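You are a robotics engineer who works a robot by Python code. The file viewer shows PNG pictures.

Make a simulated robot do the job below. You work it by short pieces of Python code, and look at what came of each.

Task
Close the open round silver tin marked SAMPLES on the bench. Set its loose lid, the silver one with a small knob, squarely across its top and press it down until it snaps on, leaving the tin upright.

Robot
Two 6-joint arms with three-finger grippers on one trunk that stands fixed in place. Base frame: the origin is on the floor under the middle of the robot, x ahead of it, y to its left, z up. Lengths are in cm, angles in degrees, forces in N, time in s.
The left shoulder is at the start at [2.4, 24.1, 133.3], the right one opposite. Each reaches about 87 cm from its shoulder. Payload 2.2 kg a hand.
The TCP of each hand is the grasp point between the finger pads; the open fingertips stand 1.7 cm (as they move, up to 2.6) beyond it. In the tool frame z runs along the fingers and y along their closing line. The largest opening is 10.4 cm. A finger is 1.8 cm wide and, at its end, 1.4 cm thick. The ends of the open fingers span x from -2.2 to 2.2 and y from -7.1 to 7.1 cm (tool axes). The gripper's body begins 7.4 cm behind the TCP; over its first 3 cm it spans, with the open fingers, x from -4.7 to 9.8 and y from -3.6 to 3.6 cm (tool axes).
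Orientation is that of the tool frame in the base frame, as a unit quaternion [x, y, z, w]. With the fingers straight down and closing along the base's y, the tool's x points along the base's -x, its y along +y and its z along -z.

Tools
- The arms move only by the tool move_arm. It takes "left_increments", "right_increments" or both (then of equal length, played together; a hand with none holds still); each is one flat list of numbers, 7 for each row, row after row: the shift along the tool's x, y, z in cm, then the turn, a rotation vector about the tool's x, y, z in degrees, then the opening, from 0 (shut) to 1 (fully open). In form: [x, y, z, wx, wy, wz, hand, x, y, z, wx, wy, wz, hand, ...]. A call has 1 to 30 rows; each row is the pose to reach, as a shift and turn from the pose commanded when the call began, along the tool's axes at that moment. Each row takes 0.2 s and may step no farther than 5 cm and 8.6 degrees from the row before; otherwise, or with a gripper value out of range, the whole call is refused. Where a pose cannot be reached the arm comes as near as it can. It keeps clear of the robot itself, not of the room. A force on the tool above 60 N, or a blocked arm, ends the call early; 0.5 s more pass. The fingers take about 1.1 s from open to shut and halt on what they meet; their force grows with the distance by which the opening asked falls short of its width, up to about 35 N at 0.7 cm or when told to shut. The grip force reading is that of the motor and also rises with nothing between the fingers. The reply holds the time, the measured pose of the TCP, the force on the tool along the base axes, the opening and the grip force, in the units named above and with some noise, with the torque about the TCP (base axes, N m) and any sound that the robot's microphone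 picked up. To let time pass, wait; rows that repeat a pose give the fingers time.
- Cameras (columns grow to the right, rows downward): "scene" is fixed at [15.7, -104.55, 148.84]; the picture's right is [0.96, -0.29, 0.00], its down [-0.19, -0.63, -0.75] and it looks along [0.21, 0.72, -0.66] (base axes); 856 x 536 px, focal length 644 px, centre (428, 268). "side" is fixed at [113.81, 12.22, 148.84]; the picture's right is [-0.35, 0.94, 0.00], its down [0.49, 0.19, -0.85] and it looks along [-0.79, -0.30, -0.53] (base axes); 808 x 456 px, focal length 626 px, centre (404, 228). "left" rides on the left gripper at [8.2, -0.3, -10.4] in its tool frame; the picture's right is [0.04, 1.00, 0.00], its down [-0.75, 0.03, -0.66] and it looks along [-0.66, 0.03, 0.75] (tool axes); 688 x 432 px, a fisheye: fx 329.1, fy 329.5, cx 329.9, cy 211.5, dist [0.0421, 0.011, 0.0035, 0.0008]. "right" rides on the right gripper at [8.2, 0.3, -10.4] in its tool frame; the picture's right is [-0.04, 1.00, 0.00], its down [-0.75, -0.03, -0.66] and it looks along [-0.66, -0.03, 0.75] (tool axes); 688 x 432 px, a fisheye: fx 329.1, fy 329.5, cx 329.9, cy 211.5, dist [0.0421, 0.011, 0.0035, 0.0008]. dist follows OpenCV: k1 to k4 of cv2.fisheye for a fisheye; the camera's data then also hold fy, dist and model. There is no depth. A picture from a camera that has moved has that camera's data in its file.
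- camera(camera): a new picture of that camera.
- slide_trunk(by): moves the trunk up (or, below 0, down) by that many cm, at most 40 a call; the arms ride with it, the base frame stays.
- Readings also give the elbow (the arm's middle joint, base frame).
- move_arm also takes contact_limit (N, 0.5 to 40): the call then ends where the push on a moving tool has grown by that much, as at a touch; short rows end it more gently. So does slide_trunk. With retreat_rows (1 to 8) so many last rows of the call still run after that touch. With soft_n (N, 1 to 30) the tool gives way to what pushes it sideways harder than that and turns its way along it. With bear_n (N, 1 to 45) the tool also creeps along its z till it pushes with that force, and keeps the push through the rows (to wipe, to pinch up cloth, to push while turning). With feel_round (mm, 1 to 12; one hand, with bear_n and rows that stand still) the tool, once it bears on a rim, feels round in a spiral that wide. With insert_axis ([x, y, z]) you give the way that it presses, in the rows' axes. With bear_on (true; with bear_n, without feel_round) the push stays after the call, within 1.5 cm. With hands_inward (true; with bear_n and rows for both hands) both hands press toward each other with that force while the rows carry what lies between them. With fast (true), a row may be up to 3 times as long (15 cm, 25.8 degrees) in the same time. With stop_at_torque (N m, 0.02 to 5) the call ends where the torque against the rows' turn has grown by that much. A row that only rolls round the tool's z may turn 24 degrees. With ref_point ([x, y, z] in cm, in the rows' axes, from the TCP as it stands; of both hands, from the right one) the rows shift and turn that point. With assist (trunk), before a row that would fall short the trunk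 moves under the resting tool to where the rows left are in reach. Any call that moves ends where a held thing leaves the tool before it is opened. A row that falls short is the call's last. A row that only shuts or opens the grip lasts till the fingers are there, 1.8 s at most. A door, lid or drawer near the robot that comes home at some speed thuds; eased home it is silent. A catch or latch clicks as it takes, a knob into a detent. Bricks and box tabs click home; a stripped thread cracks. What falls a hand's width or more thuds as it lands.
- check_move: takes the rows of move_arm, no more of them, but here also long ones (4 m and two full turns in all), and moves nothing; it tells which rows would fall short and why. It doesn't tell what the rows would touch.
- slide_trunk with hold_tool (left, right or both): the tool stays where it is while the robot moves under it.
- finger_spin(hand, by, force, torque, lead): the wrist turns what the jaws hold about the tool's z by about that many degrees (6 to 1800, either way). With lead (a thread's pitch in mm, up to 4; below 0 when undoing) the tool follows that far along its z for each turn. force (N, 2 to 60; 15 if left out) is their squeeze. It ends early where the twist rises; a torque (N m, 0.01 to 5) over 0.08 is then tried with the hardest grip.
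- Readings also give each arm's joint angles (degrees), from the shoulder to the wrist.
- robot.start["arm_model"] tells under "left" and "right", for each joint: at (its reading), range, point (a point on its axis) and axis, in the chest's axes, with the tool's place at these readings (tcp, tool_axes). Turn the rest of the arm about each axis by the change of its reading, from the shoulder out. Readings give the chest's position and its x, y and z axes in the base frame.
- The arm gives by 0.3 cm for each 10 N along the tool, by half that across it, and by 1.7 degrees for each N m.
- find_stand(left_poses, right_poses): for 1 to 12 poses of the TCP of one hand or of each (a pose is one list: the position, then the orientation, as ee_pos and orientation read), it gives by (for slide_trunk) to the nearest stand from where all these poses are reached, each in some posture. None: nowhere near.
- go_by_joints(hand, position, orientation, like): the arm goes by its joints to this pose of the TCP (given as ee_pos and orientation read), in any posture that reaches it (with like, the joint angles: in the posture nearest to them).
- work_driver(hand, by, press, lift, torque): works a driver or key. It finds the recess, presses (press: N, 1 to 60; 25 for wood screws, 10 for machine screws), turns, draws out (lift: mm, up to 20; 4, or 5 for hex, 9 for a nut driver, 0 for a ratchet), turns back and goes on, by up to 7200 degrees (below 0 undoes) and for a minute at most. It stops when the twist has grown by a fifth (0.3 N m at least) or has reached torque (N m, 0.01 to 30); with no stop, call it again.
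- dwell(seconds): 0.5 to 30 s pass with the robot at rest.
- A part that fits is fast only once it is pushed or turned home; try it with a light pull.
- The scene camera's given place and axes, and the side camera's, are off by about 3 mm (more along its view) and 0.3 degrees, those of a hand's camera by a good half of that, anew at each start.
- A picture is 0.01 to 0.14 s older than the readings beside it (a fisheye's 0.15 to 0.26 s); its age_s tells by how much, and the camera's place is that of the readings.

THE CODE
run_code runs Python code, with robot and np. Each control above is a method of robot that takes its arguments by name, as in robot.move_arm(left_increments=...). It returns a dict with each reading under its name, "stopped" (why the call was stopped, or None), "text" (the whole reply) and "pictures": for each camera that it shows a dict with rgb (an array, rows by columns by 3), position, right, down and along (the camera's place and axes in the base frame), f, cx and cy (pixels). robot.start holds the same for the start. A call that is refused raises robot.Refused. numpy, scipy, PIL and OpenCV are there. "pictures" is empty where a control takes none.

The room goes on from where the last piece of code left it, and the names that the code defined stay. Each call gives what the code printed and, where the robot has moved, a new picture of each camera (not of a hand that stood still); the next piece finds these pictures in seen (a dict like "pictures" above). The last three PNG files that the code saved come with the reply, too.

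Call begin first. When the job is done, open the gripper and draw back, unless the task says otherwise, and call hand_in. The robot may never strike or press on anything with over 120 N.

Request:
begin()

```text
The code runs in /workdir/runs/start0.
t: 0.0
left_ee_pos: [50.17, 24.13, 92.85]
left_orientation: [0.0, 1.0, 0.0, 0.0]
left_contact_force: [-0.2, 0.1, -0.1]
left_moment: [-0.03, -0.02, -0.01]
left_opening: 10.35
left_finger_force: 0.1
left_joint angles: [26.6, 0.0, 0.0, 88.8, 0.0, -114.6, 0.0]
left_elbow: [20.04, 24.37, 103.6]
right_ee_pos: [40.26, -47.73, 109.63]
right_orientation: [0.0, 1.0, 0.001, 0.0]
right_contact_force: [0.6, -1.0, -0.6]
right_moment: [-0.03, -0.01, 0.05]
right_opening: 10.38
right_finger_force: 0.1
right_joint angles: [-27.9, 124.2, 0.0, 105.9, 115.3, -53.3, 16.4]
right_elbow: [14.52, -52.49, 148.78]
trunk travel left (down, up): [-52.5, 21.7]
chest position: [0.42, -0.13, 133.22]
chest axes: [[0.9999, 0.0002, -0.0146], [-0.0002, 1.0, 0.0001], [0.0146, -0.0001, 0.9999]]
at 0 s; pictures: scene, right, left, side
```

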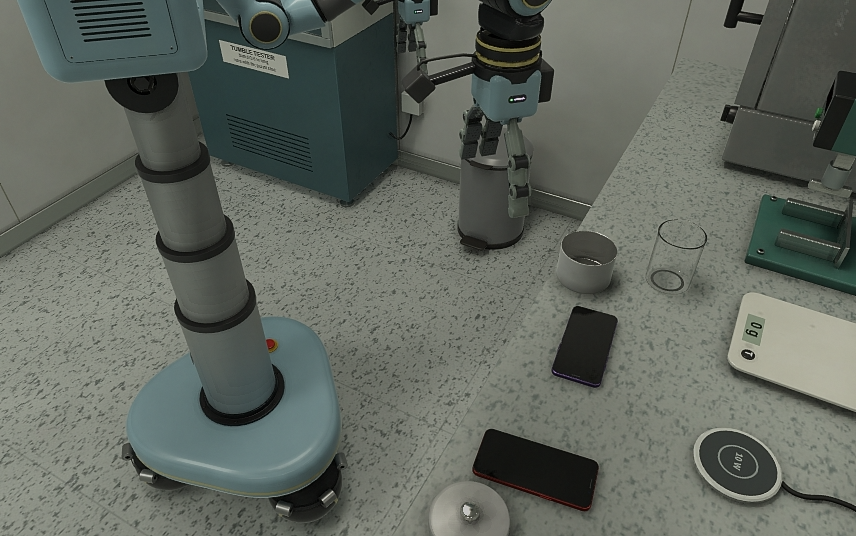

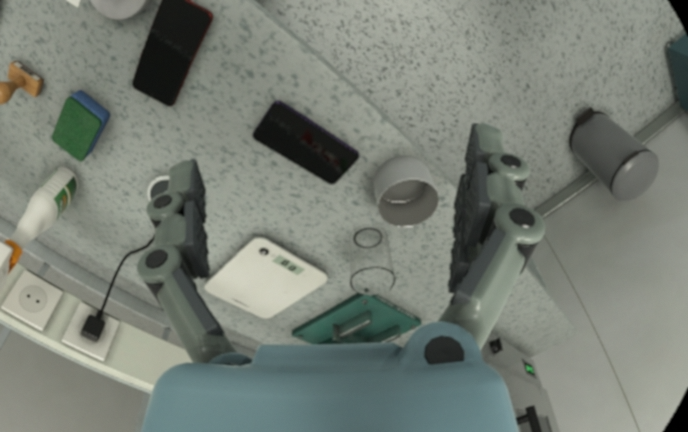

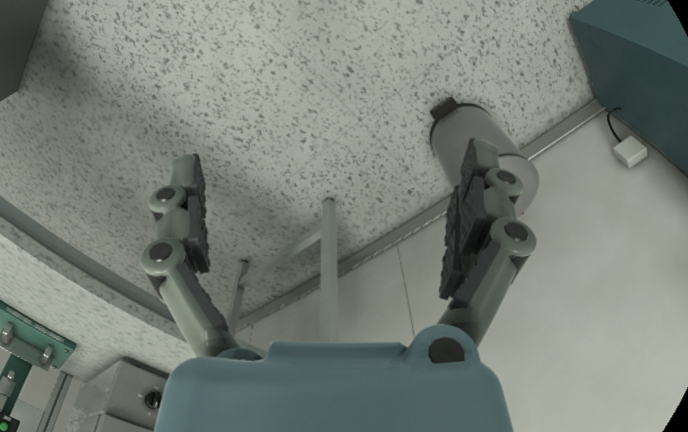

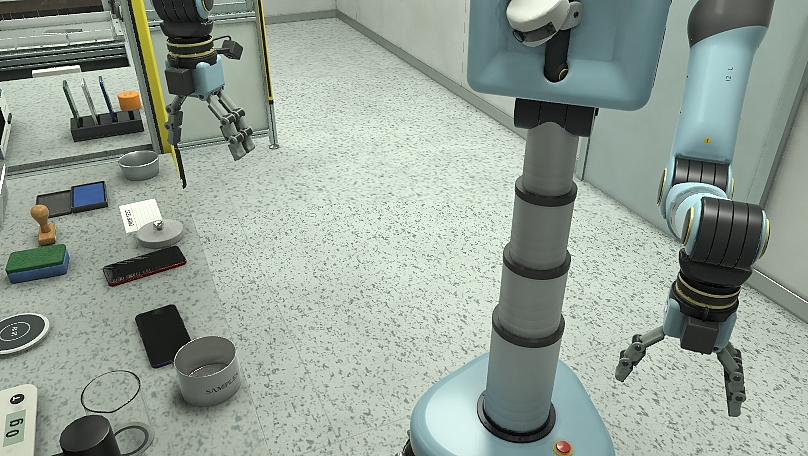

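```python
import cv2, numpy as np
from PIL import Image
from scipy.spatial.transform import Rotation as R
S=robot.start
print(S.keys())
for k,v in S['pictures'].items():
    print(k,{a:b for a,b in v.items() if a!='rgb'})
print(S['arm_model'])
def crop(p,box,s,name):
    im=Image.fromarray(p['rgb'] if isinstance(p,dict) else p).crop(box)
    im=im.resize((int(im.width*s),int(im.height*s)),Image.BICUBIC); im.save(name)
P0=S['pictures']
crop(P0['scene'],(400,200,720,536),3,'a.png')
crop(P0['side'],(0,130,300,430),3,'b.png')
```

```text
dict_keys(['stopped', 'text', 't', 'left_ee_pos', 'left_orientation', 'left_contact_force', 'left_moment', 'left_opening', 'left_finger_force', 'left_joint angles', 'left_elbow', 'right_ee_pos', 'right_orientation', 'right_contact_force', 'right_moment', 'right_opening', 'right_finger_force', 'right_joint angles', 'right_elbow', 'trunk travel left (down, up)', 'chest position', 'chest axes', 'pictures', 'arm_model'])
scene {'position': array([  15.7 , -104.55,  148.84]), 'right': array([ 0.9584, -0.2853,  0.    ]), 'down': array([-0.188 , -0.6317, -0.7521]), 'along': array([ 0.2146,  0.7208, -0.6591]), 'f': 643.8, 'cx': 428.0, 'cy': 268.0, 'age_s': 0.085}
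right {'position': array([ 32.06, -47.45, 120.05]), 'right': array([3.850e-02, 9.992e-01, 2.000e-04]), 'down': array([ 0.7532, -0.0292,  0.6572]), 'along': array([ 0.6567, -0.0251, -0.7537]), 'f': 329.1, 'cx': 329.9, 'cy': 211.5, 'fy': 329.5, 'dist': array([0.0421, 0.011 , 0.0035, 0.0008]), 'model': 'fisheye', 'age_s': 0.178}
left {'position': array([ 41.96,  23.8 , 103.26]), 'right': array([-4.090e-02,  9.992e-01,  3.000e-04]), 'down': array([0.7542, 0.0307, 0.6558]), 'along': array([ 0.6553,  0.0271, -0.7548]), 'f': 329.1, 'cx': 329.9, 'cy': 211.5, 'fy': 329.5, 'dist': array([0.0421, 0.011 , 0.0035, 0.0008]), 'model': 'fisheye', 'age_s': 0.209}
side {'position': array([113.81,  12.22, 148.84]), 'right': array([-0.3536,  0.9354,  0.    ]), 'down': array([ 0.4937,  0.1866, -0.8494]), 'along': array([-0.7945, -0.3003, -0.5278]), 'f': 626.4, 'cx': 404.0, 'cy': 228.0, 'age_s': 0.102}
{'left': {'at': [26.58, -0.01, 0.0, 88.8, -0.01, -114.56, -0.01], 'range': [[-66.0, 170.0], [-23.0, 147.0], [0.0, 0.0], [2.0, 144.0], [-164.0, 164.0], [-115.0, 115.0], [-172.0, 172.0]], 'point': [[1.95, 17.04, 0.02], [1.95, 24.14, 0.02], [6.56, 24.13, -9.18], [20.04, 24.13, -29.3], [30.5, 24.13, -27.7], [49.96, 24.13, -18.46], [50.04, 24.13, -23.96]], 'axis': [[0.0, -1.0, 0.0001], [0.8941, 0.0001, 0.4478], [0.0, 0.0, 0.0], [-0.0001, -1.0, 0.0002], [-0.9033, -0.0001, -0.4289], [0.0, -1.0, 0.0001], [-0.0146, 0.0001, 0.9999]], 'slides': [False, False, False, False, False, False, False], 'tcp': [50.27, 24.13, -39.68], 'tool_axes': [[-0.9999, 0.0002, -0.0146], [0.0002, 1.0, 0.0], [0.0146, -0.0001, -0.9999]]}, 'right': {'at': [-27.87, 124.23, 0.0, 105.93, 115.27, -53.33, 16.41], 'range': [[-66.0, 170.0], [-23.0, 147.0], [0.0, 0.0], [2.0, 144.0], [-164.0, 164.0], [-115.0, 115.0], [-172.0, 172.0]], 'point':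 [[1.95, -17.0, 0.03], [1.95, -24.1, 0.03], [4.66, -32.61, 5.15], [13.66, -52.47, 15.68], [23.05, -52.59, 10.81], [39.82, -47.7, -1.81], [39.9, -47.71, -7.31]], 'axis': [[0.0, -1.0, 0.0001], [-0.8842, 0.0001, 0.4671], [0.0, 0.0, 0.0], [0.3862, 0.5626, 0.731], [0.7781, 0.2269, -0.5857], [0.2832, -0.9591, 0.0046], [0.0149, -0.0004, -0.9999]], 'slides': [False, False, False, False, False, False, False], 'tcp': [40.13, -47.71, -23.02], 'tool_axes': [[-0.9999, -0.0006, -0.0149], [-0.0006, 1.0, -0.0004], [0.0149, -0.0004, -0.9999]]}}
at 0 s; pictures: a.png, b.png
```

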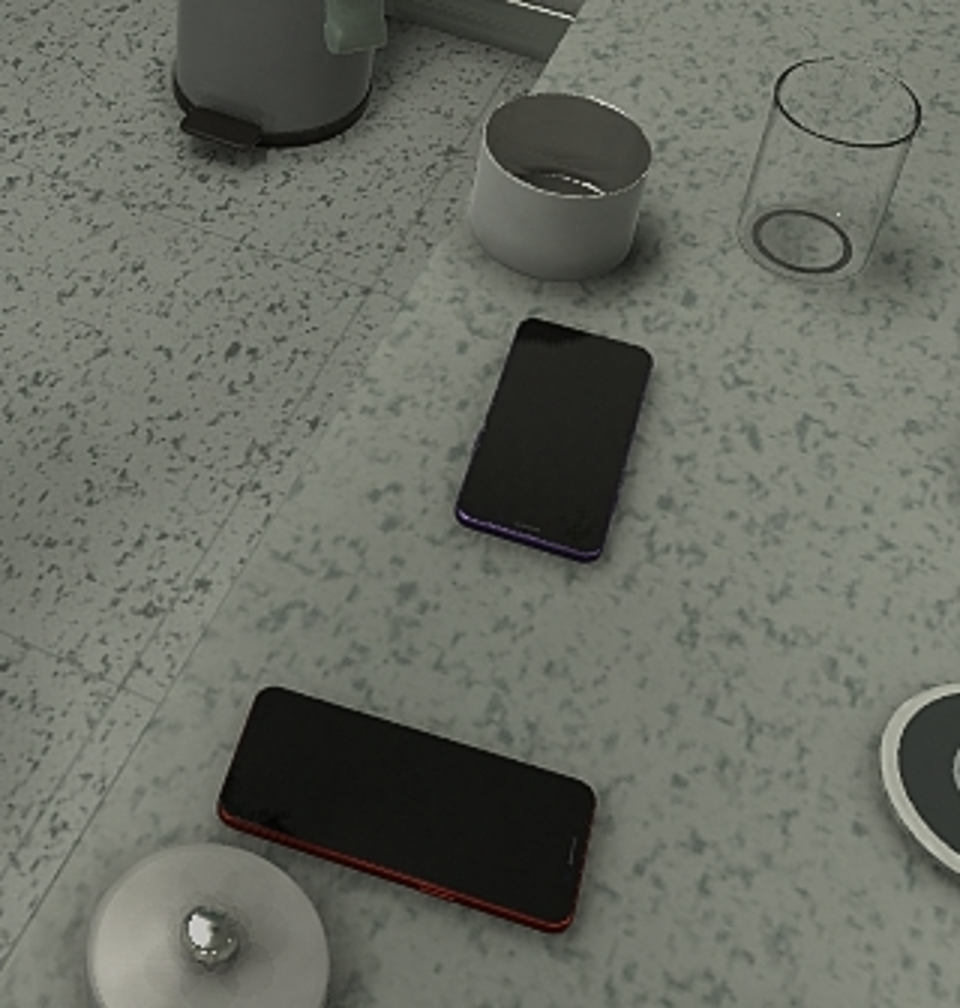

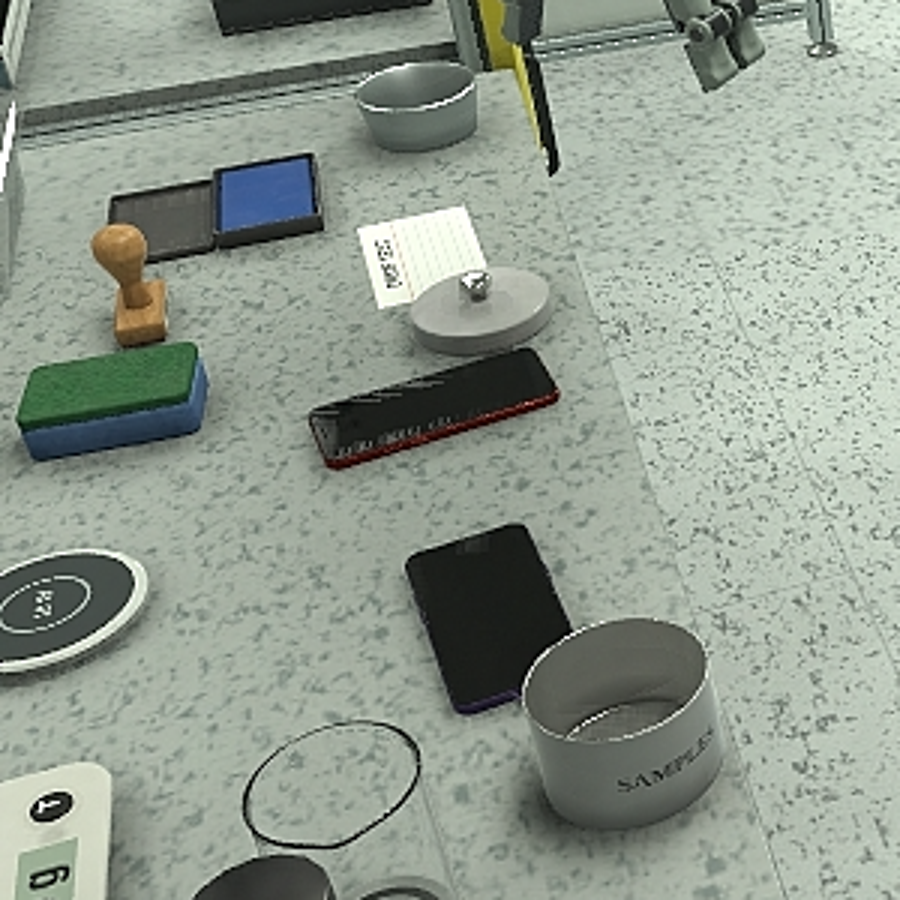

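```python
def ray(p,u,v):
    if p.get('model')=='fisheye':
        K=np.array([[p['f'],0,p['cx']],[0,p['fy'],p['cy']],[0,0,1]])
        x,y=cv2.fisheye.undistortPoints(np.array([[[u,v]]],float),K,np.array(p['dist'],float))[0,0]
    else:
        x=(u-p['cx'])/p['f'];y=(v-p['cy'])/p['f']
    d=x*np.array(p['right'])+y*np.array(p['down'])+np.array(p['along'])
    return np.array(p['position'],float),d/np.linalg.norm(d)
def proj(p,X):
    X=np.atleast_2d(X).astype(float)-p['position']
    c=np.stack([X@p['right'],X@p['down'],X@p['along']],1)
    if p.get('model')=='fisheye':
        r=np.hypot(c[:,0],c[:,1]);th=np.arctan2(r,c[:,2]);k=p['dist']
        td=th*(1+k[0]*th**2+k[1]*th**4+k[2]*th**6+k[3]*th**8)
        return np.stack([p['cx']+p['f']*td*c[:,0]/r,p['cy']+p['fy']*td*c[:,1]/r],1)
    return np.stack([p['cx']+p['f']*c[:,0]/c[:,2],p['cy']+p['f']*c[:,1]/c[:,2]],1)
def tri(obs):
    A=np.zeros((3,3));b=np.zeros(3);rs=[]
    for p,u,v in obs:
        o,d=ray(p,u,v);M=np.eye(3)-np.outer(d,d);A+=M;b+=M@o;rs.append((o,M))
    X=np.linalg.solve(A,b)
    return X,[round(float(np.linalg.norm(M@(X-o))),2) for o,M in rs]
def onz(p,u,v,z):
    o,d=ray(p,u,v);return o+d*(z-o[2])/d[2]
sc,sd,rt=P0['scene'],P0['side'],P0['right']
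print('knob',tri([(sc,400+210/3,200+935/3),(sd,476/3,130+284/3)]))
print('tin top',tri([(sc,400+567/3,200+145/3),(sd,616/3,130+680/3),(rt,408,202)]))
print('tin top',tri([(sc,400+567/3,200+145/3),(sd,616/3,130+680/3)]))
print('phone corner',tri([(sc,400+597/3,200+555/3),(sd,412/3,130+555/3)]))
print('red phone corner',tri([(sc,400+565/3,200+925/3),(sd,312/3,130+412/3)]))
print('10W',tri([(sc,738,461),(sd,43/3,130+603/3)]))
```

```text
knob (array([ 30.28657315, -72.18646126,  82.62004795]), [0.18, 0.18])
tin top (array([ 61.31675823, -37.94187152,  85.43425848]), [0.2, 0.25, 0.41])
tin top (array([ 61.46060235, -38.07815219,  85.58900602]), [0.03, 0.03])
phone corner (array([ 52.99099301, -58.98274271,  80.52030846]), [0.07, 0.07])
red phone corner (array([ 43.7105768 , -74.47597369,  80.36949782]), [0.13, 0.13])
10W (array([ 63.47325803, -74.35049961,  80.8617832 ]), [0.16, 0.16])
at 0 s; pictures: none, as the robot has not moved
```

```python
last=S
def brief(r,h='right'):
    print({k:r[k] for k in ['t','stopped',h+'_ee_pos',h+'_orientation',h+'_contact_force',h+'_moment',h+'_opening',h+'_finger_force',h+'_joint angles'] if k in r})
def rows_to(pos,quat,op,cur=None,step=3.0,astep=6.0,hold=0):
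    cur=cur or last
    p0=np.array(cur['right_ee_pos']);R0=R.from_quat(cur['right_orientation'])
    d=R0.inv().apply(np.array(pos,float)-p0);w=np.degrees((R0.inv()*R.from_quat(quat)).as_rotvec())
    n=max(1,int(np.ceil(np.linalg.norm(d)/step)),int(np.ceil(np.linalg.norm(w)/astep)))
    rows=[]
    for i in range(1,n+1): rows+=list(d*i/n)+list(w*i/n)+[op]
    for i in range(hold): rows+=list(d)+list(w)+[op]
    return [float(x) for x in rows]
def goto(pos,quat,op,step=3.0,astep=6.0,hold=0,**kw):
    global last
    r=robot.move_arm(right_increments=rows_to(pos,quat,op,step=step,astep=astep,hold=hold),**kw)
    last=r;brief(r);return r
DOWN=[0,1,0,0]
def yawq(a): return (R.from_euler('z',a,degrees=True)*R.from_quat(DOWN)).as_quat()
for tgt in ([61.4,-38,88],[30.3,-72.2,83],[61.4,-38,97]):
  for a in (0,-30,-60):
    print(tgt,a,robot.check_move(right_increments=rows_to(tgt,yawq(a),1,step=10,astep=20))['text'])
r=goto([59,-38,98],DOWN,1,hold=2)
print(r['pictures'].keys())
```

```text
[61.4, -38, 88] 0 right hand would fall short: row 2, 3, 4 (row 2: joint 2 at its end (1 is at the shoulder); short by 4.3 cm and 0.0 degrees; another posture of the arm reaches the last pose; with assist the robot looks for a place from which the rows are in reach)
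[61.4, -38, 88] -30 right hand would fall short: row 2, 3, 4 (row 2: joint 2 at its end (1 is at the shoulder); short by 4.3 cm and 4.0 degrees; another posture of the arm reaches the last pose; with assist the robot looks for a place from which the rows are in reach)
[61.4, -38, 88] -60 right hand would fall short: row 2, 3, 4 (row 2: joint 2 at its end (1 is at the shoulder); short by 4.3 cm and 9.0 degrees; another posture of the arm reaches the last pose; with assist the robot looks for a place from which the rows are in reach)
[30.3, -72.2, 83] 0 right hand would fall short: row 4 (row 4: joint 1 at its end (1 is at the shoulder); short by 9.3 cm and 0.0 degrees; another posture of the arm reaches the last pose; with assist the robot looks for a place from which the rows are in reach)
[30.3, -72.2, 83] -30 right hand would fall short: row 4 (row 4: joint 1 at its end (1 is at the shoulder); short by 9.3 cm and 8.0 degrees; another posture of the arm reaches the last pose; with assist the robot looks for a place from which the rows are in reach)
[30.3, -72.2, 83] -60 right hand would fall short: row 4 (row 4: joint 1 at its end (1 is at the shoulder); short by 9.3 cm and 15.0 degrees; another posture of the arm reaches the last pose; with assist the robot looks for a place from which the rows are in reach)
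[61.4, -38, 97] 0 right hand would fall short: row 2, 3 (row 2: joint 2 at its end (1 is at the shoulder); short by 7.6 cm and 0.0 degrees; another posture of the arm reaches the last pose; with assist the robot looks for a place from which the rows are in reach)
[61.4, -38, 97] -30 right hand would fall short: row 2, 3 (row 2: joint 2 at its end (1 is at the shoulder); short by 7.6 cm and 9.0 degrees; another posture of the arm reaches the last pose; with assist the robot looks for a place from which the rows are in reach)
[61.4, -38, 97] -60 right hand would fall short: row 2, 3, 4 (row 2: joint 2 at its end (1 is at the shoulder); short by 3.3 cm and 7.0 degrees; another posture of the arm reaches the last pose; with assist the robot looks for a place from which the rows are in reach)
{'t': 1.4, 'stopped': None, 'right_ee_pos': [47.9, -43.9, 104.84], 'right_orientation': [0.0, 1.0, 0.001, -0.001], 'right_contact_force': [1.0, -0.2, -0.5], 'right_moment': [-0.01, -0.02, -0.01], 'right_opening': 10.38, 'right_finger_force': 0.0, 'right_joint angles': [-49.0, 146.8, 0.0, 92.4, 145.1, -38.3, 2.1]}
dict_keys([])
at 1 s; pictures: scene, right, side
```

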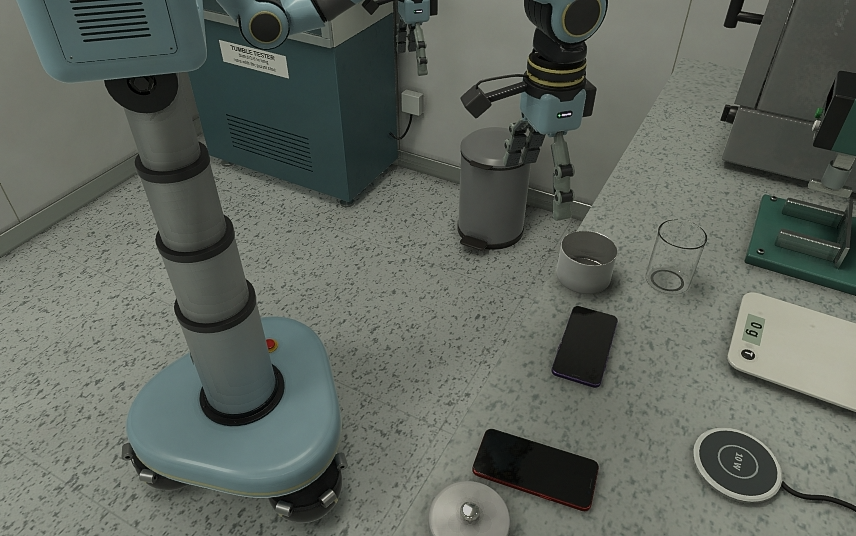

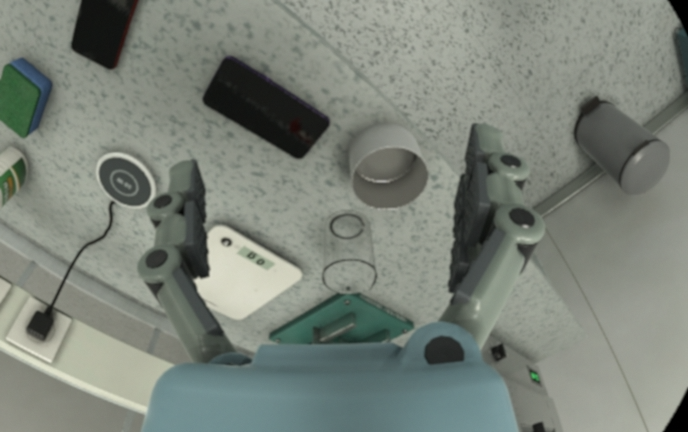

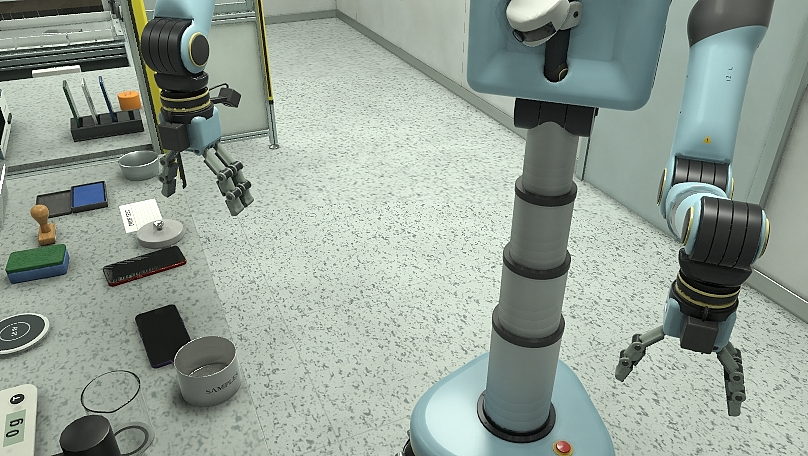

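```python
print(last['text'])
from scipy.optimize import least_squares
AM=S['arm_model']['right']
def fk(q,cur=None,dz=0):
    cur=cur or last
    Rm=np.eye(3);t=np.zeros(3);pts=[]
    for i in range(7):
        a=np.array(AM['axis'][i]);p=np.array(AM['point'][i])
        pts.append(Rm@p+t)
        if np.linalg.norm(a)<.1: continue
        Ri=R.from_rotvec(a/np.linalg.norm(a)*np.radians(q[i]-AM['at'][i])).as_matrix()
        t=t+Rm@(p-Ri@p);Rm=Rm@Ri
    C=np.array(cur['chest axes']).T;c=np.array(cur['chest position'])+[0,0,dz]
    return C@(Rm@np.array(AM['tcp'])+t)+c, C@Rm@np.array(AM['tool_axes']).T, [C@p+c for p in pts]
print(fk(last['right_joint angles'])[:2])
idx=[0,1,3,4,5,6]
lo=np.array([AM['range'][i][0] for i in idx]);hi=np.array([AM['range'][i][1] for i in idx])
def ik(pos,quat,n=25,dz=0):
    Rt=R.from_quat(quat);sols=[]
    rng=np.random.default_rng(0)
    def full(x): q=np.zeros(7);q[idx]=x;return q
    def f(x):
        p,Rm,_=fk(full(x),dz=dz);return np.r_[p-pos,30*(Rt.inv()*R.from_matrix(Rm)).as_rotvec()]
    for k in range(n):
        s=least_squares(f,lo+(hi-lo)*rng.random(6),bounds=(lo,hi),max_nfev=60)
        if s.cost<1e-3 and not any(np.abs(full(s.x)-o).max()<2 for o in sols): sols.append(full(s.x))
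    return sols
for tgt in ([61.4,-38,88],[61.4,-38,100],[30.3,-72.2,82],[30.3,-72.2,97],[47.9,-43.9,104.8]):
    print(tgt)
    for s in ik(np.array(tgt),DOWN,12): print('  ',s.round(0),fk(s)[2][3].round(0))
```

```text
t: 1.4
left_ee_pos: [50.14, 24.14, 92.85]
left_orientation: [0.0, 1.0, 0.0, 0.0]
left_contact_force: [0.0, 0.8, 0.4]
left_moment: [0.01, 0.0, -0.02]
left_opening: 10.35
left_finger_force: 0.2
left_joint angles: [26.6, 0.0, 0.0, 88.8, 0.0, -114.6, 0.0]
left_elbow: [20.04, 24.37, 103.6]
right_ee_pos: [47.9, -43.9, 104.84]
right_orientation: [0.0, 1.0, 0.001, -0.001]
right_contact_force: [1.0, -0.2, -0.5]
right_moment: [-0.01, -0.02, -0.01]
right_opening: 10.38
right_finger_force: 0.0
right_joint angles: [-49.0, 146.8, 0.0, 92.4, 145.1, -38.3, 2.1]
right_elbow: [26.56, -42.91, 149.42]
right hand out of reach, approached as far as the arm can: row 4 (row 4: joint 2 at its end (1 is at the shoulder); short by 0.7 cm and 0.0 degrees)
right joints allow a turn about the tool's z of: [170.0, -170.0]
trunk travel left (down, up): [-52.5, 21.7]
chest position: [0.39, -0.13, 133.23]
chest axes: [[0.9999, 0.0, -0.0144], [0.0, 1.0, 0.0002], [0.0144, -0.0002, 0.9999]]
(array([ 47.80350134, -43.96845687, 104.87066842]), array([[-1.00001283e+00, -1.11744266e-03, -1.68920938e-03],
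       [-1.10779710e-03,  9.99999526e-01, -5.27116793e-04],
       [ 1.68955421e-03, -5.16230801e-04, -1.00001323e+00]]))
[61.4, -38, 88]
   [ 53.  13.   0.  31.   8. -84. -11.] [ 31. -32. 115.]
[61.4, -38, 100]
   [  53.   14.    0.   53.    9. -106.   -9.] [ 31. -33. 115.]
[30.3, -72.2, 82]
   [  8.  55.   0.  46.  58. -73. -37.] [  8. -52. 114.]
   [   8.   55.    0.   46. -122.   73.  143.] [  8. -52. 114.]
[30.3, -72.2, 97]
   [-27.  90.   0.  70. 100. -64. -22.] [  5. -59. 132.]
   [-27.  90.   0.  70. -80.  64. 158.] [  5. -59. 132.]
[47.9, -43.9, 104.8]
at 1 s; pictures: none, as the robot has not moved
```

```python
q0=np.array(last['right_joint angles'])
for tgt in ([52,-45,98],[40,-60,98],[35,-66,99],[55,-40,99],[26,-72,95]):
    print(tgt)
    for s in ik(np.array(tgt),DOWN,40):
        print('  ',s.round(0),fk(s)[2][3].round(0))
        if s[5]<0:
            print('      ',[tuple(fk(q0+(s-q0)*a)[0].round(0)) for a in (.2,.4,.6,.8)])
```

```text
[52, -45, 98]
   [  35.   28.    0.   76.   24. -112.   -7.] [ 22. -40. 110.]
       [(np.float64(44.0), np.float64(-57.0), np.float64(110.0)), (np.float64(40.0), np.float64(-65.0), np.float64(109.0)), (np.float64(39.0), np.float64(-65.0), np.float64(102.0)), (np.float64(44.0), np.float64(-58.0), np.float64(97.0))]
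[40, -60, 98]
   [ 13.  59.   0.  82.  58. -98.  -7.] [  9. -54. 117.]
       [(np.float64(45.0), np.float64(-53.0), np.float64(110.0)), (np.float64(41.0), np.float64(-61.0), np.float64(110.0)), (np.float64(38.0), np.float64(-64.0), np.float64(107.0)), (np.float64(37.0), np.float64(-64.0), np.float64(102.0))]
   [-52. 121.   0.  82. -51.  42. 170.] [ 18. -54. 142.]
   [-52. 121.   0.  82. 129. -42. -10.] [ 18. -54. 142.]
       [(np.float64(47.0), np.float64(-47.0), np.float64(104.0)), (np.float64(46.0), np.float64(-50.0), np.float64(103.0)), (np.float64(44.0), np.float64(-54.0), np.float64(101.0)), (np.float64(42.0), np.float64(-57.0), np.float64(100.0))]
[35, -66, 99]
   [ -4.  76.   0.  80.  77. -83. -10.] [  5. -58. 125.]
       [(np.float64(46.0), np.float64(-52.0), np.float64(109.0)), (np.float64(43.0), np.float64(-59.0), np.float64(110.0)), (np.float64(39.0), np.float64(-64.0), np.float64(108.0)), (np.float64(36.0), np.float64(-66.0), np.float64(104.0))]
   [-38. 104.   0.  80. 111. -55. -12.] [ 10. -58. 138.]
       [(np.float64(47.0), np.float64(-49.0), np.float64(105.0)), (np.float64(45.0), np.float64(-54.0), np.float64(105.0)), (np.float64(42.0), np.float64(-59.0), np.float64(104.0)), (np.float64(39.0), np.float64(-63.0), np.float64(102.0))]
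   [-38. 104.   0.  80. -69.  55. 168.] [ 10. -58. 138.]
   [  -4.   76.    0.   80. -103.   83.  170.] [  5. -58. 125.]
[55, -40, 99]
   [  40.   20.    0.   74.   17. -114.   -6.] [ 25. -36. 110.]
       [(np.float64(44.0), np.float64(-58.0), np.float64(111.0)), (np.float64(39.0), np.float64(-66.0), np.float64(108.0)), (np.float64(40.0), np.float64(-65.0), np.float64(100.0)), (np.float64(46.0), np.float64(-56.0), np.float64(95.0))]
[26, -72, 95]
at 1 s; pictures: none, as the robot has not moved
```

```python
V={}
V['r0']=P0['right'];V['r1']=seen['right']
last=robot.go_by_joints(hand='right',position=[35,-66,99],orientation=DOWN,like=[-4,76,0,80,77,-83,-10]);brief(last);print(last['text'])
```

```text
{'t': 4.3, 'stopped': None, 'right_ee_pos': [35.15, -66.14, 98.98], 'right_orientation': [0.001, 1.0, 0.001, 0.0], 'right_contact_force': [-0.5, 0.5, -0.7], 'right_moment': [0.0, 0.04, -0.03], 'right_opening': 10.38, 'right_finger_force': 0.1, 'right_joint angles': [-4.0, 76.1, 0.0, 79.2, 77.3, -82.7, -10.4]}
t: 4.3
left_ee_pos: [50.15, 24.13, 92.85]
left_orientation: [0.0, 1.0, 0.0, 0.0]
left_contact_force: [-0.5, 0.2, -0.9]
left_moment: [-0.03, 0.02, -0.03]
left_opening: 10.35
left_finger_force: 0.1
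left_joint angles: [26.5, 0.0, 0.0, 88.7, 0.0, -114.4, 0.0]
left_elbow: [19.84, 24.24, 103.67]
right_ee_pos: [35.15, -66.14, 98.98]
right_orientation: [0.001, 1.0, 0.001, 0.0]
right_contact_force: [-0.5, 0.5, -0.7]
right_moment: [0.0, 0.04, -0.03]
right_opening: 10.38
right_finger_force: 0.1
right_joint angles: [-4.0, 76.1, 0.0, 79.2, 77.3, -82.7, -10.4]
right_elbow: [4.73, -57.56, 124.99]
trunk travel left (down, up): [-52.5, 21.7]
chest position: [0.46, -0.04, 133.45]
chest axes: [[0.9999, 0.0001, -0.0144], [0.0, 1.0, 0.0002], [0.0144, -0.0002, 0.9999]]
at 4 s; pictures: scene, right, side
```

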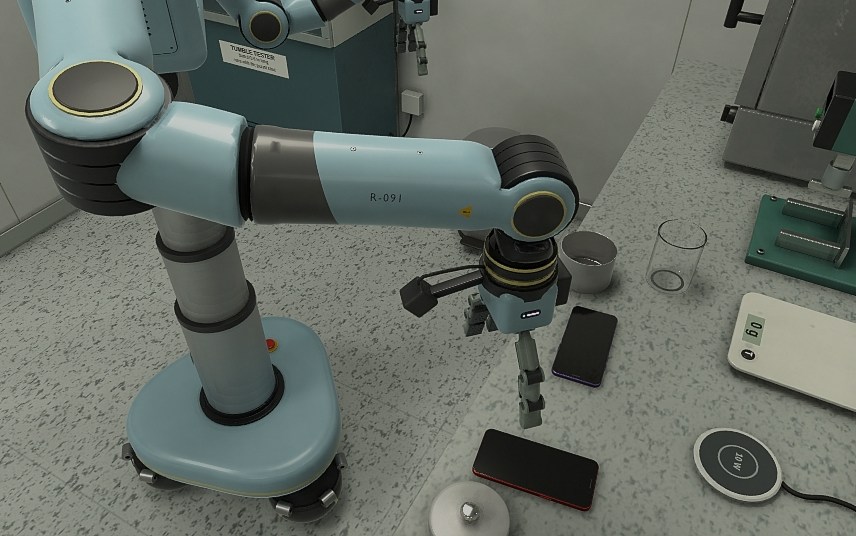

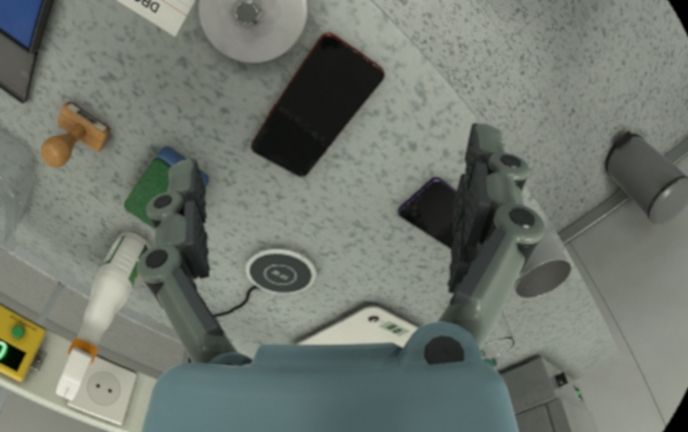

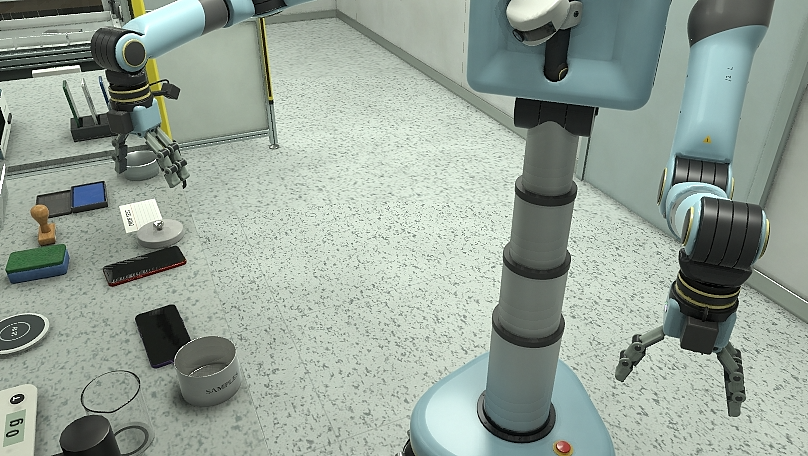

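```python
V['l0']=seen['right']
print('beaker top',tri([(sc,682,234),(sd,111,391)]))
rows=rows_to([56,-40,96],DOWN,1)
print(robot.check_move(right_increments=rows)['text'])
r=goto([56,-40,96],DOWN,1,hold=2)
```

```text
beaker top (array([ 73.84851179, -42.71534074,  89.12001743]), [0.05, 0.05])
every row is in reach
{'t': 7.2, 'stopped': None, 'right_ee_pos': [55.95, -40.0, 95.84], 'right_orientation': [0.001, 1.0, 0.001, 0.0], 'right_contact_force': [-0.4, -0.7, 0.3], 'right_moment': [0.02, 0.03, -0.01], 'right_opening': 10.38, 'right_finger_force': 0.1, 'right_joint angles': [39.9, 18.8, 0.0, 67.8, 15.3, -107.8, -7.2]}
at 7 s; pictures: scene, right, side
```

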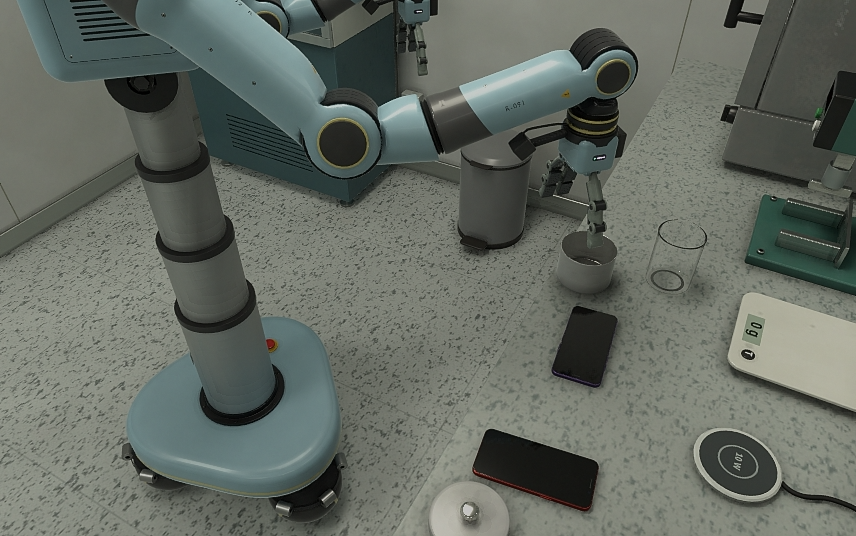

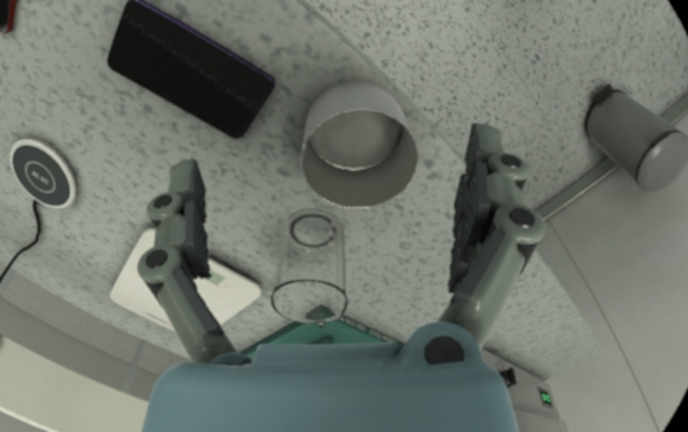

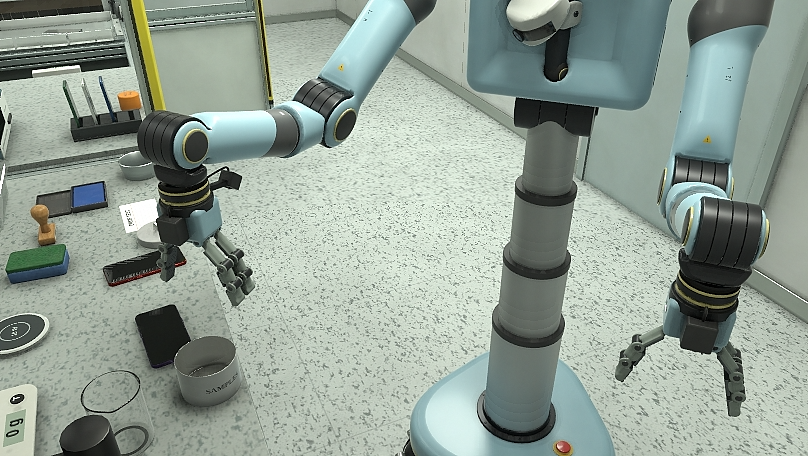

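```python
def cam(n='right'):
    return robot.camera(camera=n)['pictures'][n]
V['t1']=cam()
r=goto([61.4,-38,89.5],DOWN,1,hold=3); robot.dwell(seconds=0.5); V['t2']=cam()
r=goto([61.4,-38,92],yawq(-80),1,hold=3); robot.dwell(seconds=0.5); V['t3']=cam()
r=goto([61.4,-38,92],yawq(70),1,hold=3); robot.dwell(seconds=0.5); V['t4']=cam()
for k in ['t2','t3','t4']: Image.fromarray(V[k]['rgb']).save(k+'.png')
```

```text
{'t': 8.6, 'stopped': None, 'right_ee_pos': [61.59, -38.08, 89.64], 'right_orientation': [-0.001, 1.0, -0.002, 0.0], 'right_contact_force': [-0.1, 0.5, 0.3], 'right_moment': [-0.02, 0.03, 0.0], 'right_opening': 10.38, 'right_finger_force': 0.0, 'right_joint angles': [52.5, 12.9, 0.0, 35.5, 7.8, -87.8, -10.6]}
{'t': 12.5, 'stopped': None, 'right_ee_pos': [61.13, -37.7, 91.99], 'right_orientation': [0.642, 0.767, -0.002, 0.002], 'right_contact_force': [-0.8, -0.4, 0.1], 'right_moment': [0.01, -0.02, 0.01], 'right_opening': 10.38, 'right_finger_force': 0.1, 'right_joint angles': [50.0, 13.1, 0.0, 44.5, 8.3, -94.3, 70.5]}
{'t': 18.7, 'stopped': None, 'right_ee_pos': [61.39, -38.0, 91.94], 'right_orientation': [-0.572, 0.82, 0.002, -0.001], 'right_contact_force': [0.1, 0.1, 0.0], 'right_moment': [0.01, -0.01, -0.05], 'right_opening': 10.38, 'right_finger_force': 0.1, 'right_joint angles': [51.5, 13.5, 0.0, 41.5, 8.7, -93.1, -79.8]}
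at 19 s; pictures: scene, right, side, t2.png, t3.png, t4.png
```

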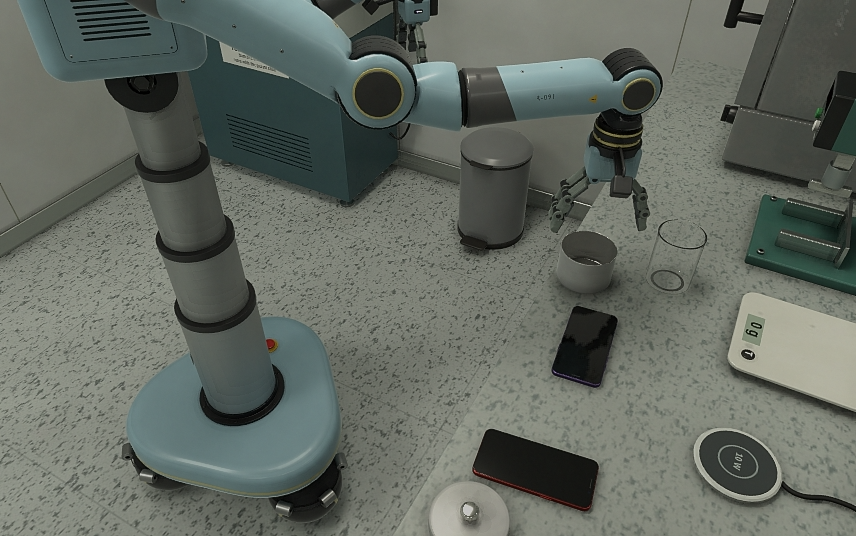

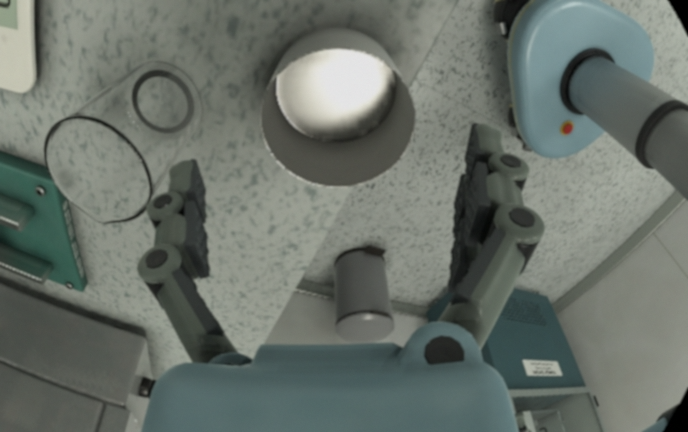

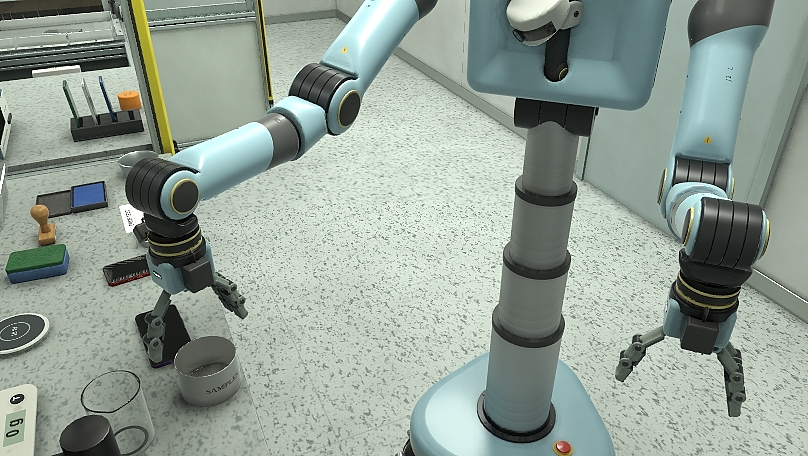

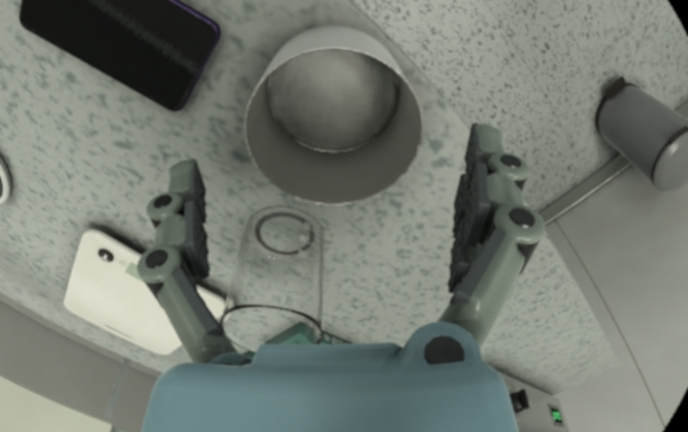

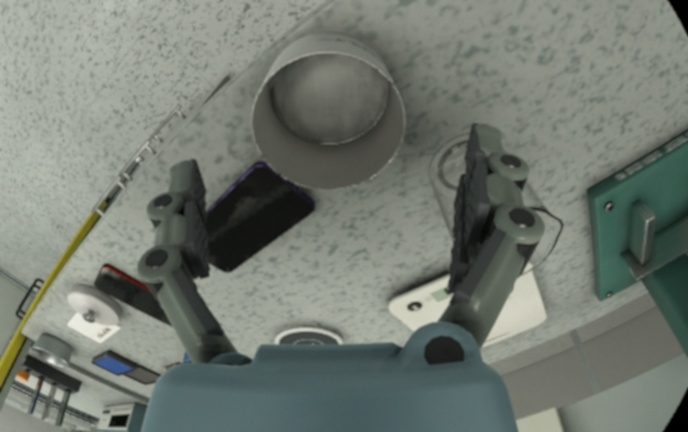

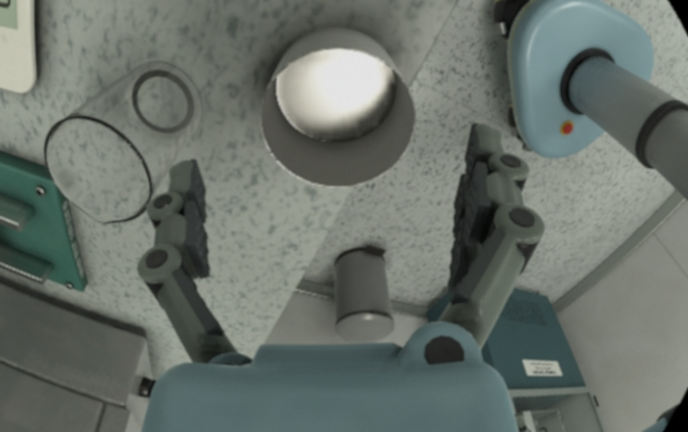

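```python
from scipy.ndimage import map_coordinates, gaussian_filter
def circ(c,r,n=120):
    a=np.linspace(0,2*np.pi,n,endpoint=False);return np.stack([c[0]+r*np.cos(a),c[1]+r*np.sin(a),np.full(n,c[2])],1)
def overlay(p,curves,box,s,pts=None):
    im=cv2.resize(np.ascontiguousarray(p['rgb'][box[1]:box[3],box[0]:box[2]]),None,fx=s,fy=s,interpolation=cv2.INTER_CUBIC)
    cols=[(255,0,0),(0,255,0),(0,120,255),(255,255,0)]
    for i,C in enumerate(curves):
        for u,v in proj(p,C): cv2.circle(im,(int(round((u+.5-box[0])*s-.5)),int(round((v+.5-box[1])*s-.5))),1,cols[i%4],-1)
    if pts is not None:
        for u,v in pts: cv2.circle(im,(int(round((u+.5-box[0])*s-.5)),int(round((v+.5-box[1])*s-.5))),1,(0,255,255),-1)
    return im
def edges(p,C,w=5,sign=1,thr=3):
    g=gaussian_filter(p['rgb'].astype(float).mean(2),0.7);uv=proj(p,C);cen=uv.mean(0)
    t=np.roll(uv,-1,0)-np.roll(uv,1,0);n=np.stack([t[:,1],-t[:,0]],1);n/=np.linalg.norm(n,axis=1)[:,None]
    n*=np.sign(((uv-cen)*n).sum(1))[:,None];ss=np.arange(-w,w+.01,.1);out=[]
    for a,b in zip(uv,n):
        q=a+ss[:,None]*b;pr=map_coordinates(g,[q[:,1],q[:,0]],order=3,mode='nearest',prefilter=False);d=np.gradient(pr,.1)
        d=np.abs(d) if sign==0 else d*sign
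        i=d.argmax()
        if d[i]>thr and 2<i<len(ss)-3: out.append(q[i])
    return np.array(out)
def rays(p,E): return np.array([ray(p,*e)[1] for e in E])
def resid(p,D,c,r):
    o=p['position'];X=o+D*((c[2]-o[2])/D[:,2])[:,None];return np.hypot(X[:,0]-c[0],X[:,1]-c[1])-r
x=np.array([61.4,-38,85.5,4.15]);keys=['t1','t2','t3','t4']
for w in (7,4,3):
    E={k:edges(V[k],circ(x[:3],x[3]),w) for k in keys};D={k:rays(V[k],E[k]) for k in keys}
    s=least_squares(lambda x:np.concatenate([resid(V[k],D[k],x[:3],x[3]) for k in keys]),x,loss='soft_l1',f_scale=.03);x=s.x;print(x,np.median(np.abs(s.fun)))
for k in keys:
    s=least_squares(lambda y:resid(V[k],D[k],[y[0],y[1],x[2]],y[2]),x[[0,1,3]],loss='soft_l1',f_scale=.02);print(k,s.x,V[k]['position'])
TIN=x.copy()
ims=[overlay(V[k],[circ(x[:3],x[3],60)],(230,20,440,220),2.5,E[k]) for k in keys]
Image.fromarray(np.vstack([np.hstack(ims[:2]),np.hstack(ims[2:])])).save('a.png')
Image.fromarray(np.hstack([overlay(sc,[circ(x[:3],x[3],40),circ([x[0],x[1],79.8],x[3],40)],(540,210,640,310),5),overlay(sd,[circ(x[:3],x[3],40),circ([x[0],x[1],79.8],x[3],40)],(160,320,260,420),5)])).save('b.png')
```

```text
[ 61.10423987 -37.87359081  85.35627407   4.3365245 ] 0.09154594780146397
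[ 61.08140462 -37.85925446  85.38124598   4.34533136] 0.07560638704472611
[ 61.07260929 -37.86067827  85.36818559   4.3504971 ] 0.0701966746426197
t1 [ 60.95523426 -37.93621721   4.29016236] [ 47.67 -39.67 106.09]
t2 [ 61.23102492 -37.86380262   4.3825977 ] [ 53.49 -37.7  100.03]
t3 [ 61.11506841 -37.8314624    4.32875215] [ 60.03 -29.32 102.41]
t4 [ 60.98171297 -37.76424963   4.35047787] [ 58.31 -45.64 102.35]
at 19 s; pictures: a.png, b.png
```

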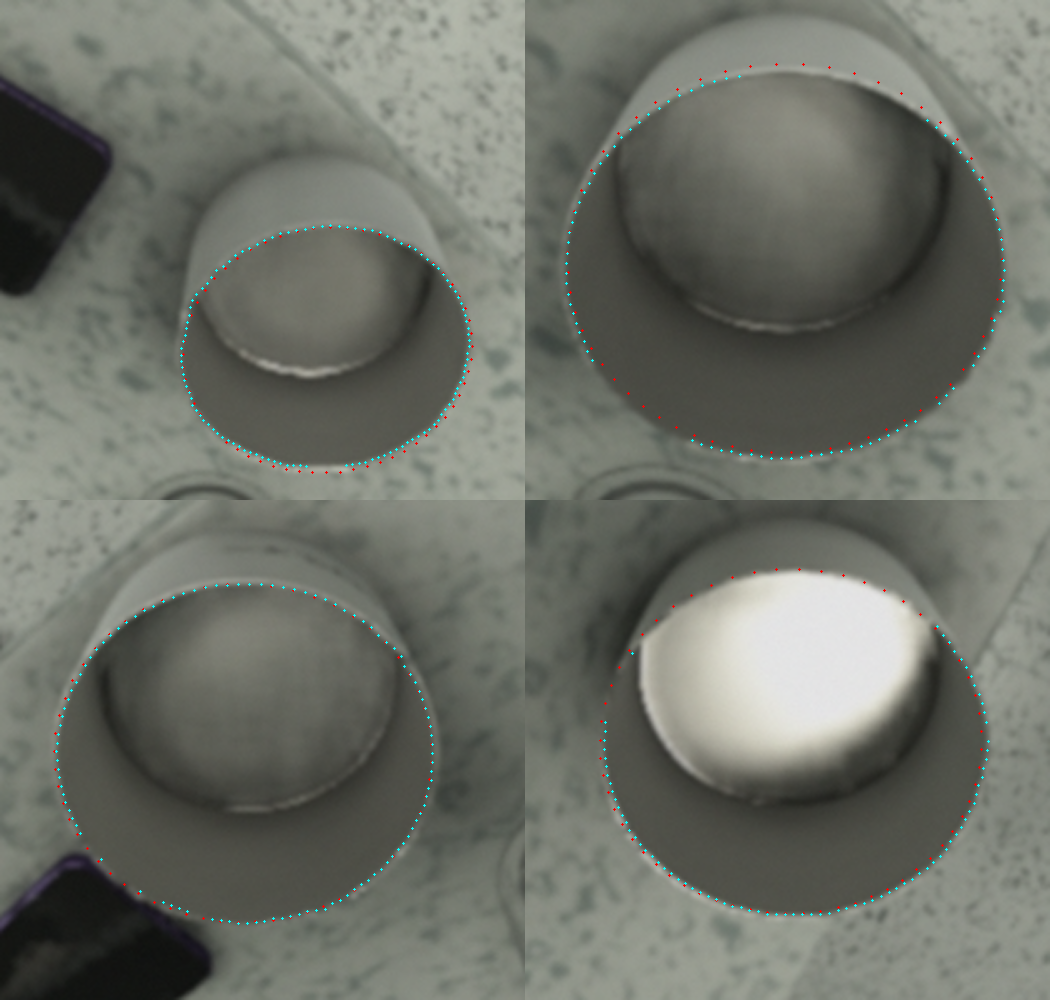

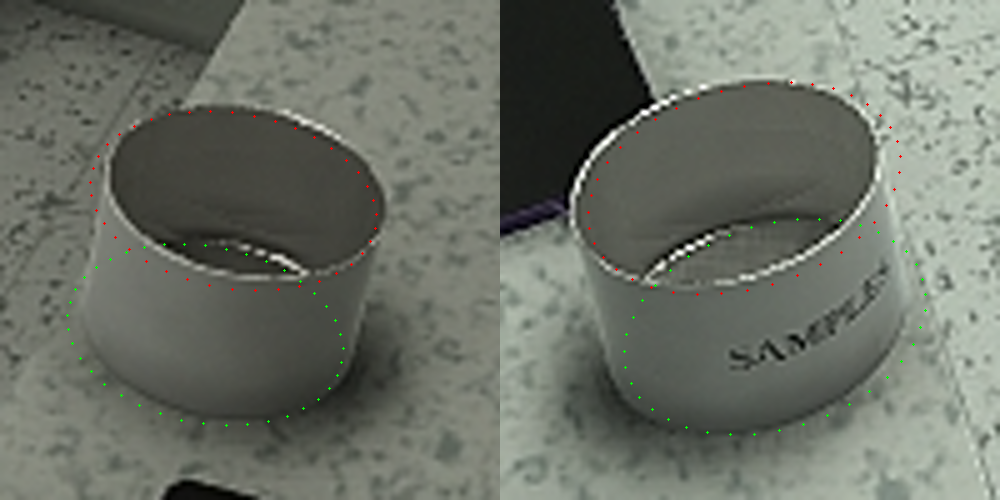

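```python
r=goto([52,-46,96],DOWN,1)
print(robot.check_move(right_increments=rows_to([30.5,-72,90],DOWN,1))['text'])
r=goto([36,-66,94],DOWN,1,hold=2); robot.dwell(seconds=0.5); V['l1']=cam()
r=goto([30.5,-72,89],DOWN,1,hold=3); last=robot.dwell(seconds=0.5); V['l2']=cam()
print(last['text'])
crop(V['l2'],(210,0,460,220),4,'a.png')
```

```text
{'t': 22.1, 'stopped': None, 'right_ee_pos': [51.79, -46.14, 95.86], 'right_orientation': [-0.001, 1.0, 0.004, 0.001], 'right_contact_force': [-0.5, -0.4, 1.1], 'right_moment': [0.01, -0.02, 0.03], 'right_opening': 10.38, 'right_finger_force': 0.0, 'right_joint angles': [33.7, 28.7, 0.0, 73.7, 25.6, -108.2, -8.1]}
every row is in reach
{'t': 24.7, 'stopped': None, 'right_ee_pos': [36.25, -66.24, 94.17], 'right_orientation': [0.002, 1.0, -0.001, 0.0], 'right_contact_force': [0.5, 0.1, 0.5], 'right_moment': [0.04, -0.01, -0.02], 'right_opening': 10.38, 'right_finger_force': 0.0, 'right_joint angles': [5.1, 64.1, 0.0, 72.5, 63.8, -86.4, -15.5]}
{'t': 26.9, 'stopped': None, 'right_ee_pos': [30.36, -71.91, 89.0], 'right_orientation': [-0.004, 1.0, -0.001, 0.0], 'right_contact_force': [0.6, -0.5, -0.2], 'right_moment': [-0.05, 0.01, 0.03], 'right_opening': 10.38, 'right_finger_force': 0.1, 'right_joint angles': [-3.2, 66.2, 0.0, 61.6, 70.5, -75.2, -27.1]}
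t: 27.4
left_ee_pos: [50.15, 24.13, 92.84]
left_orientation: [0.0, 1.0, 0.0, 0.0]
left_contact_force: [0.4, 0.7, 0.2]
left_mean force: [0.11, -0.02, 0.35]
left_moment: [0.03, 0.03, 0.0]
left_opening: 10.35
left_finger_force: 0.1
left_joint angles: [26.5, 0.0, 0.0, 88.7, 0.0, -114.4, 0.0]
left_elbow: [19.84, 24.24, 103.67]
right_ee_pos: [30.37, -71.9, 89.01]
right_orientation: [-0.004, 1.0, -0.001, 0.0]
right_contact_force: [0.5, 0.3, -0.5]
right_mean force: [-0.13, -0.08, -0.1]
right_moment: [0.01, -0.01, 0.03]
right_opening: 10.38
right_finger_force: 0.1
right_joint angles: [-3.2, 66.2, 0.0, 61.6, 70.4, -75.2, -27.0]
right_elbow: [4.42, -55.47, 119.17]
trunk travel left (down, up): [-52.5, 21.7]
chest position: [0.46, -0.04, 133.45]
chest axes: [[0.9999, 0.0, -0.0144], [0.0, 1.0, 0.0002], [0.0144, -0.0002, 0.9999]]
at 27 s; pictures: scene, right, side, a.png
```

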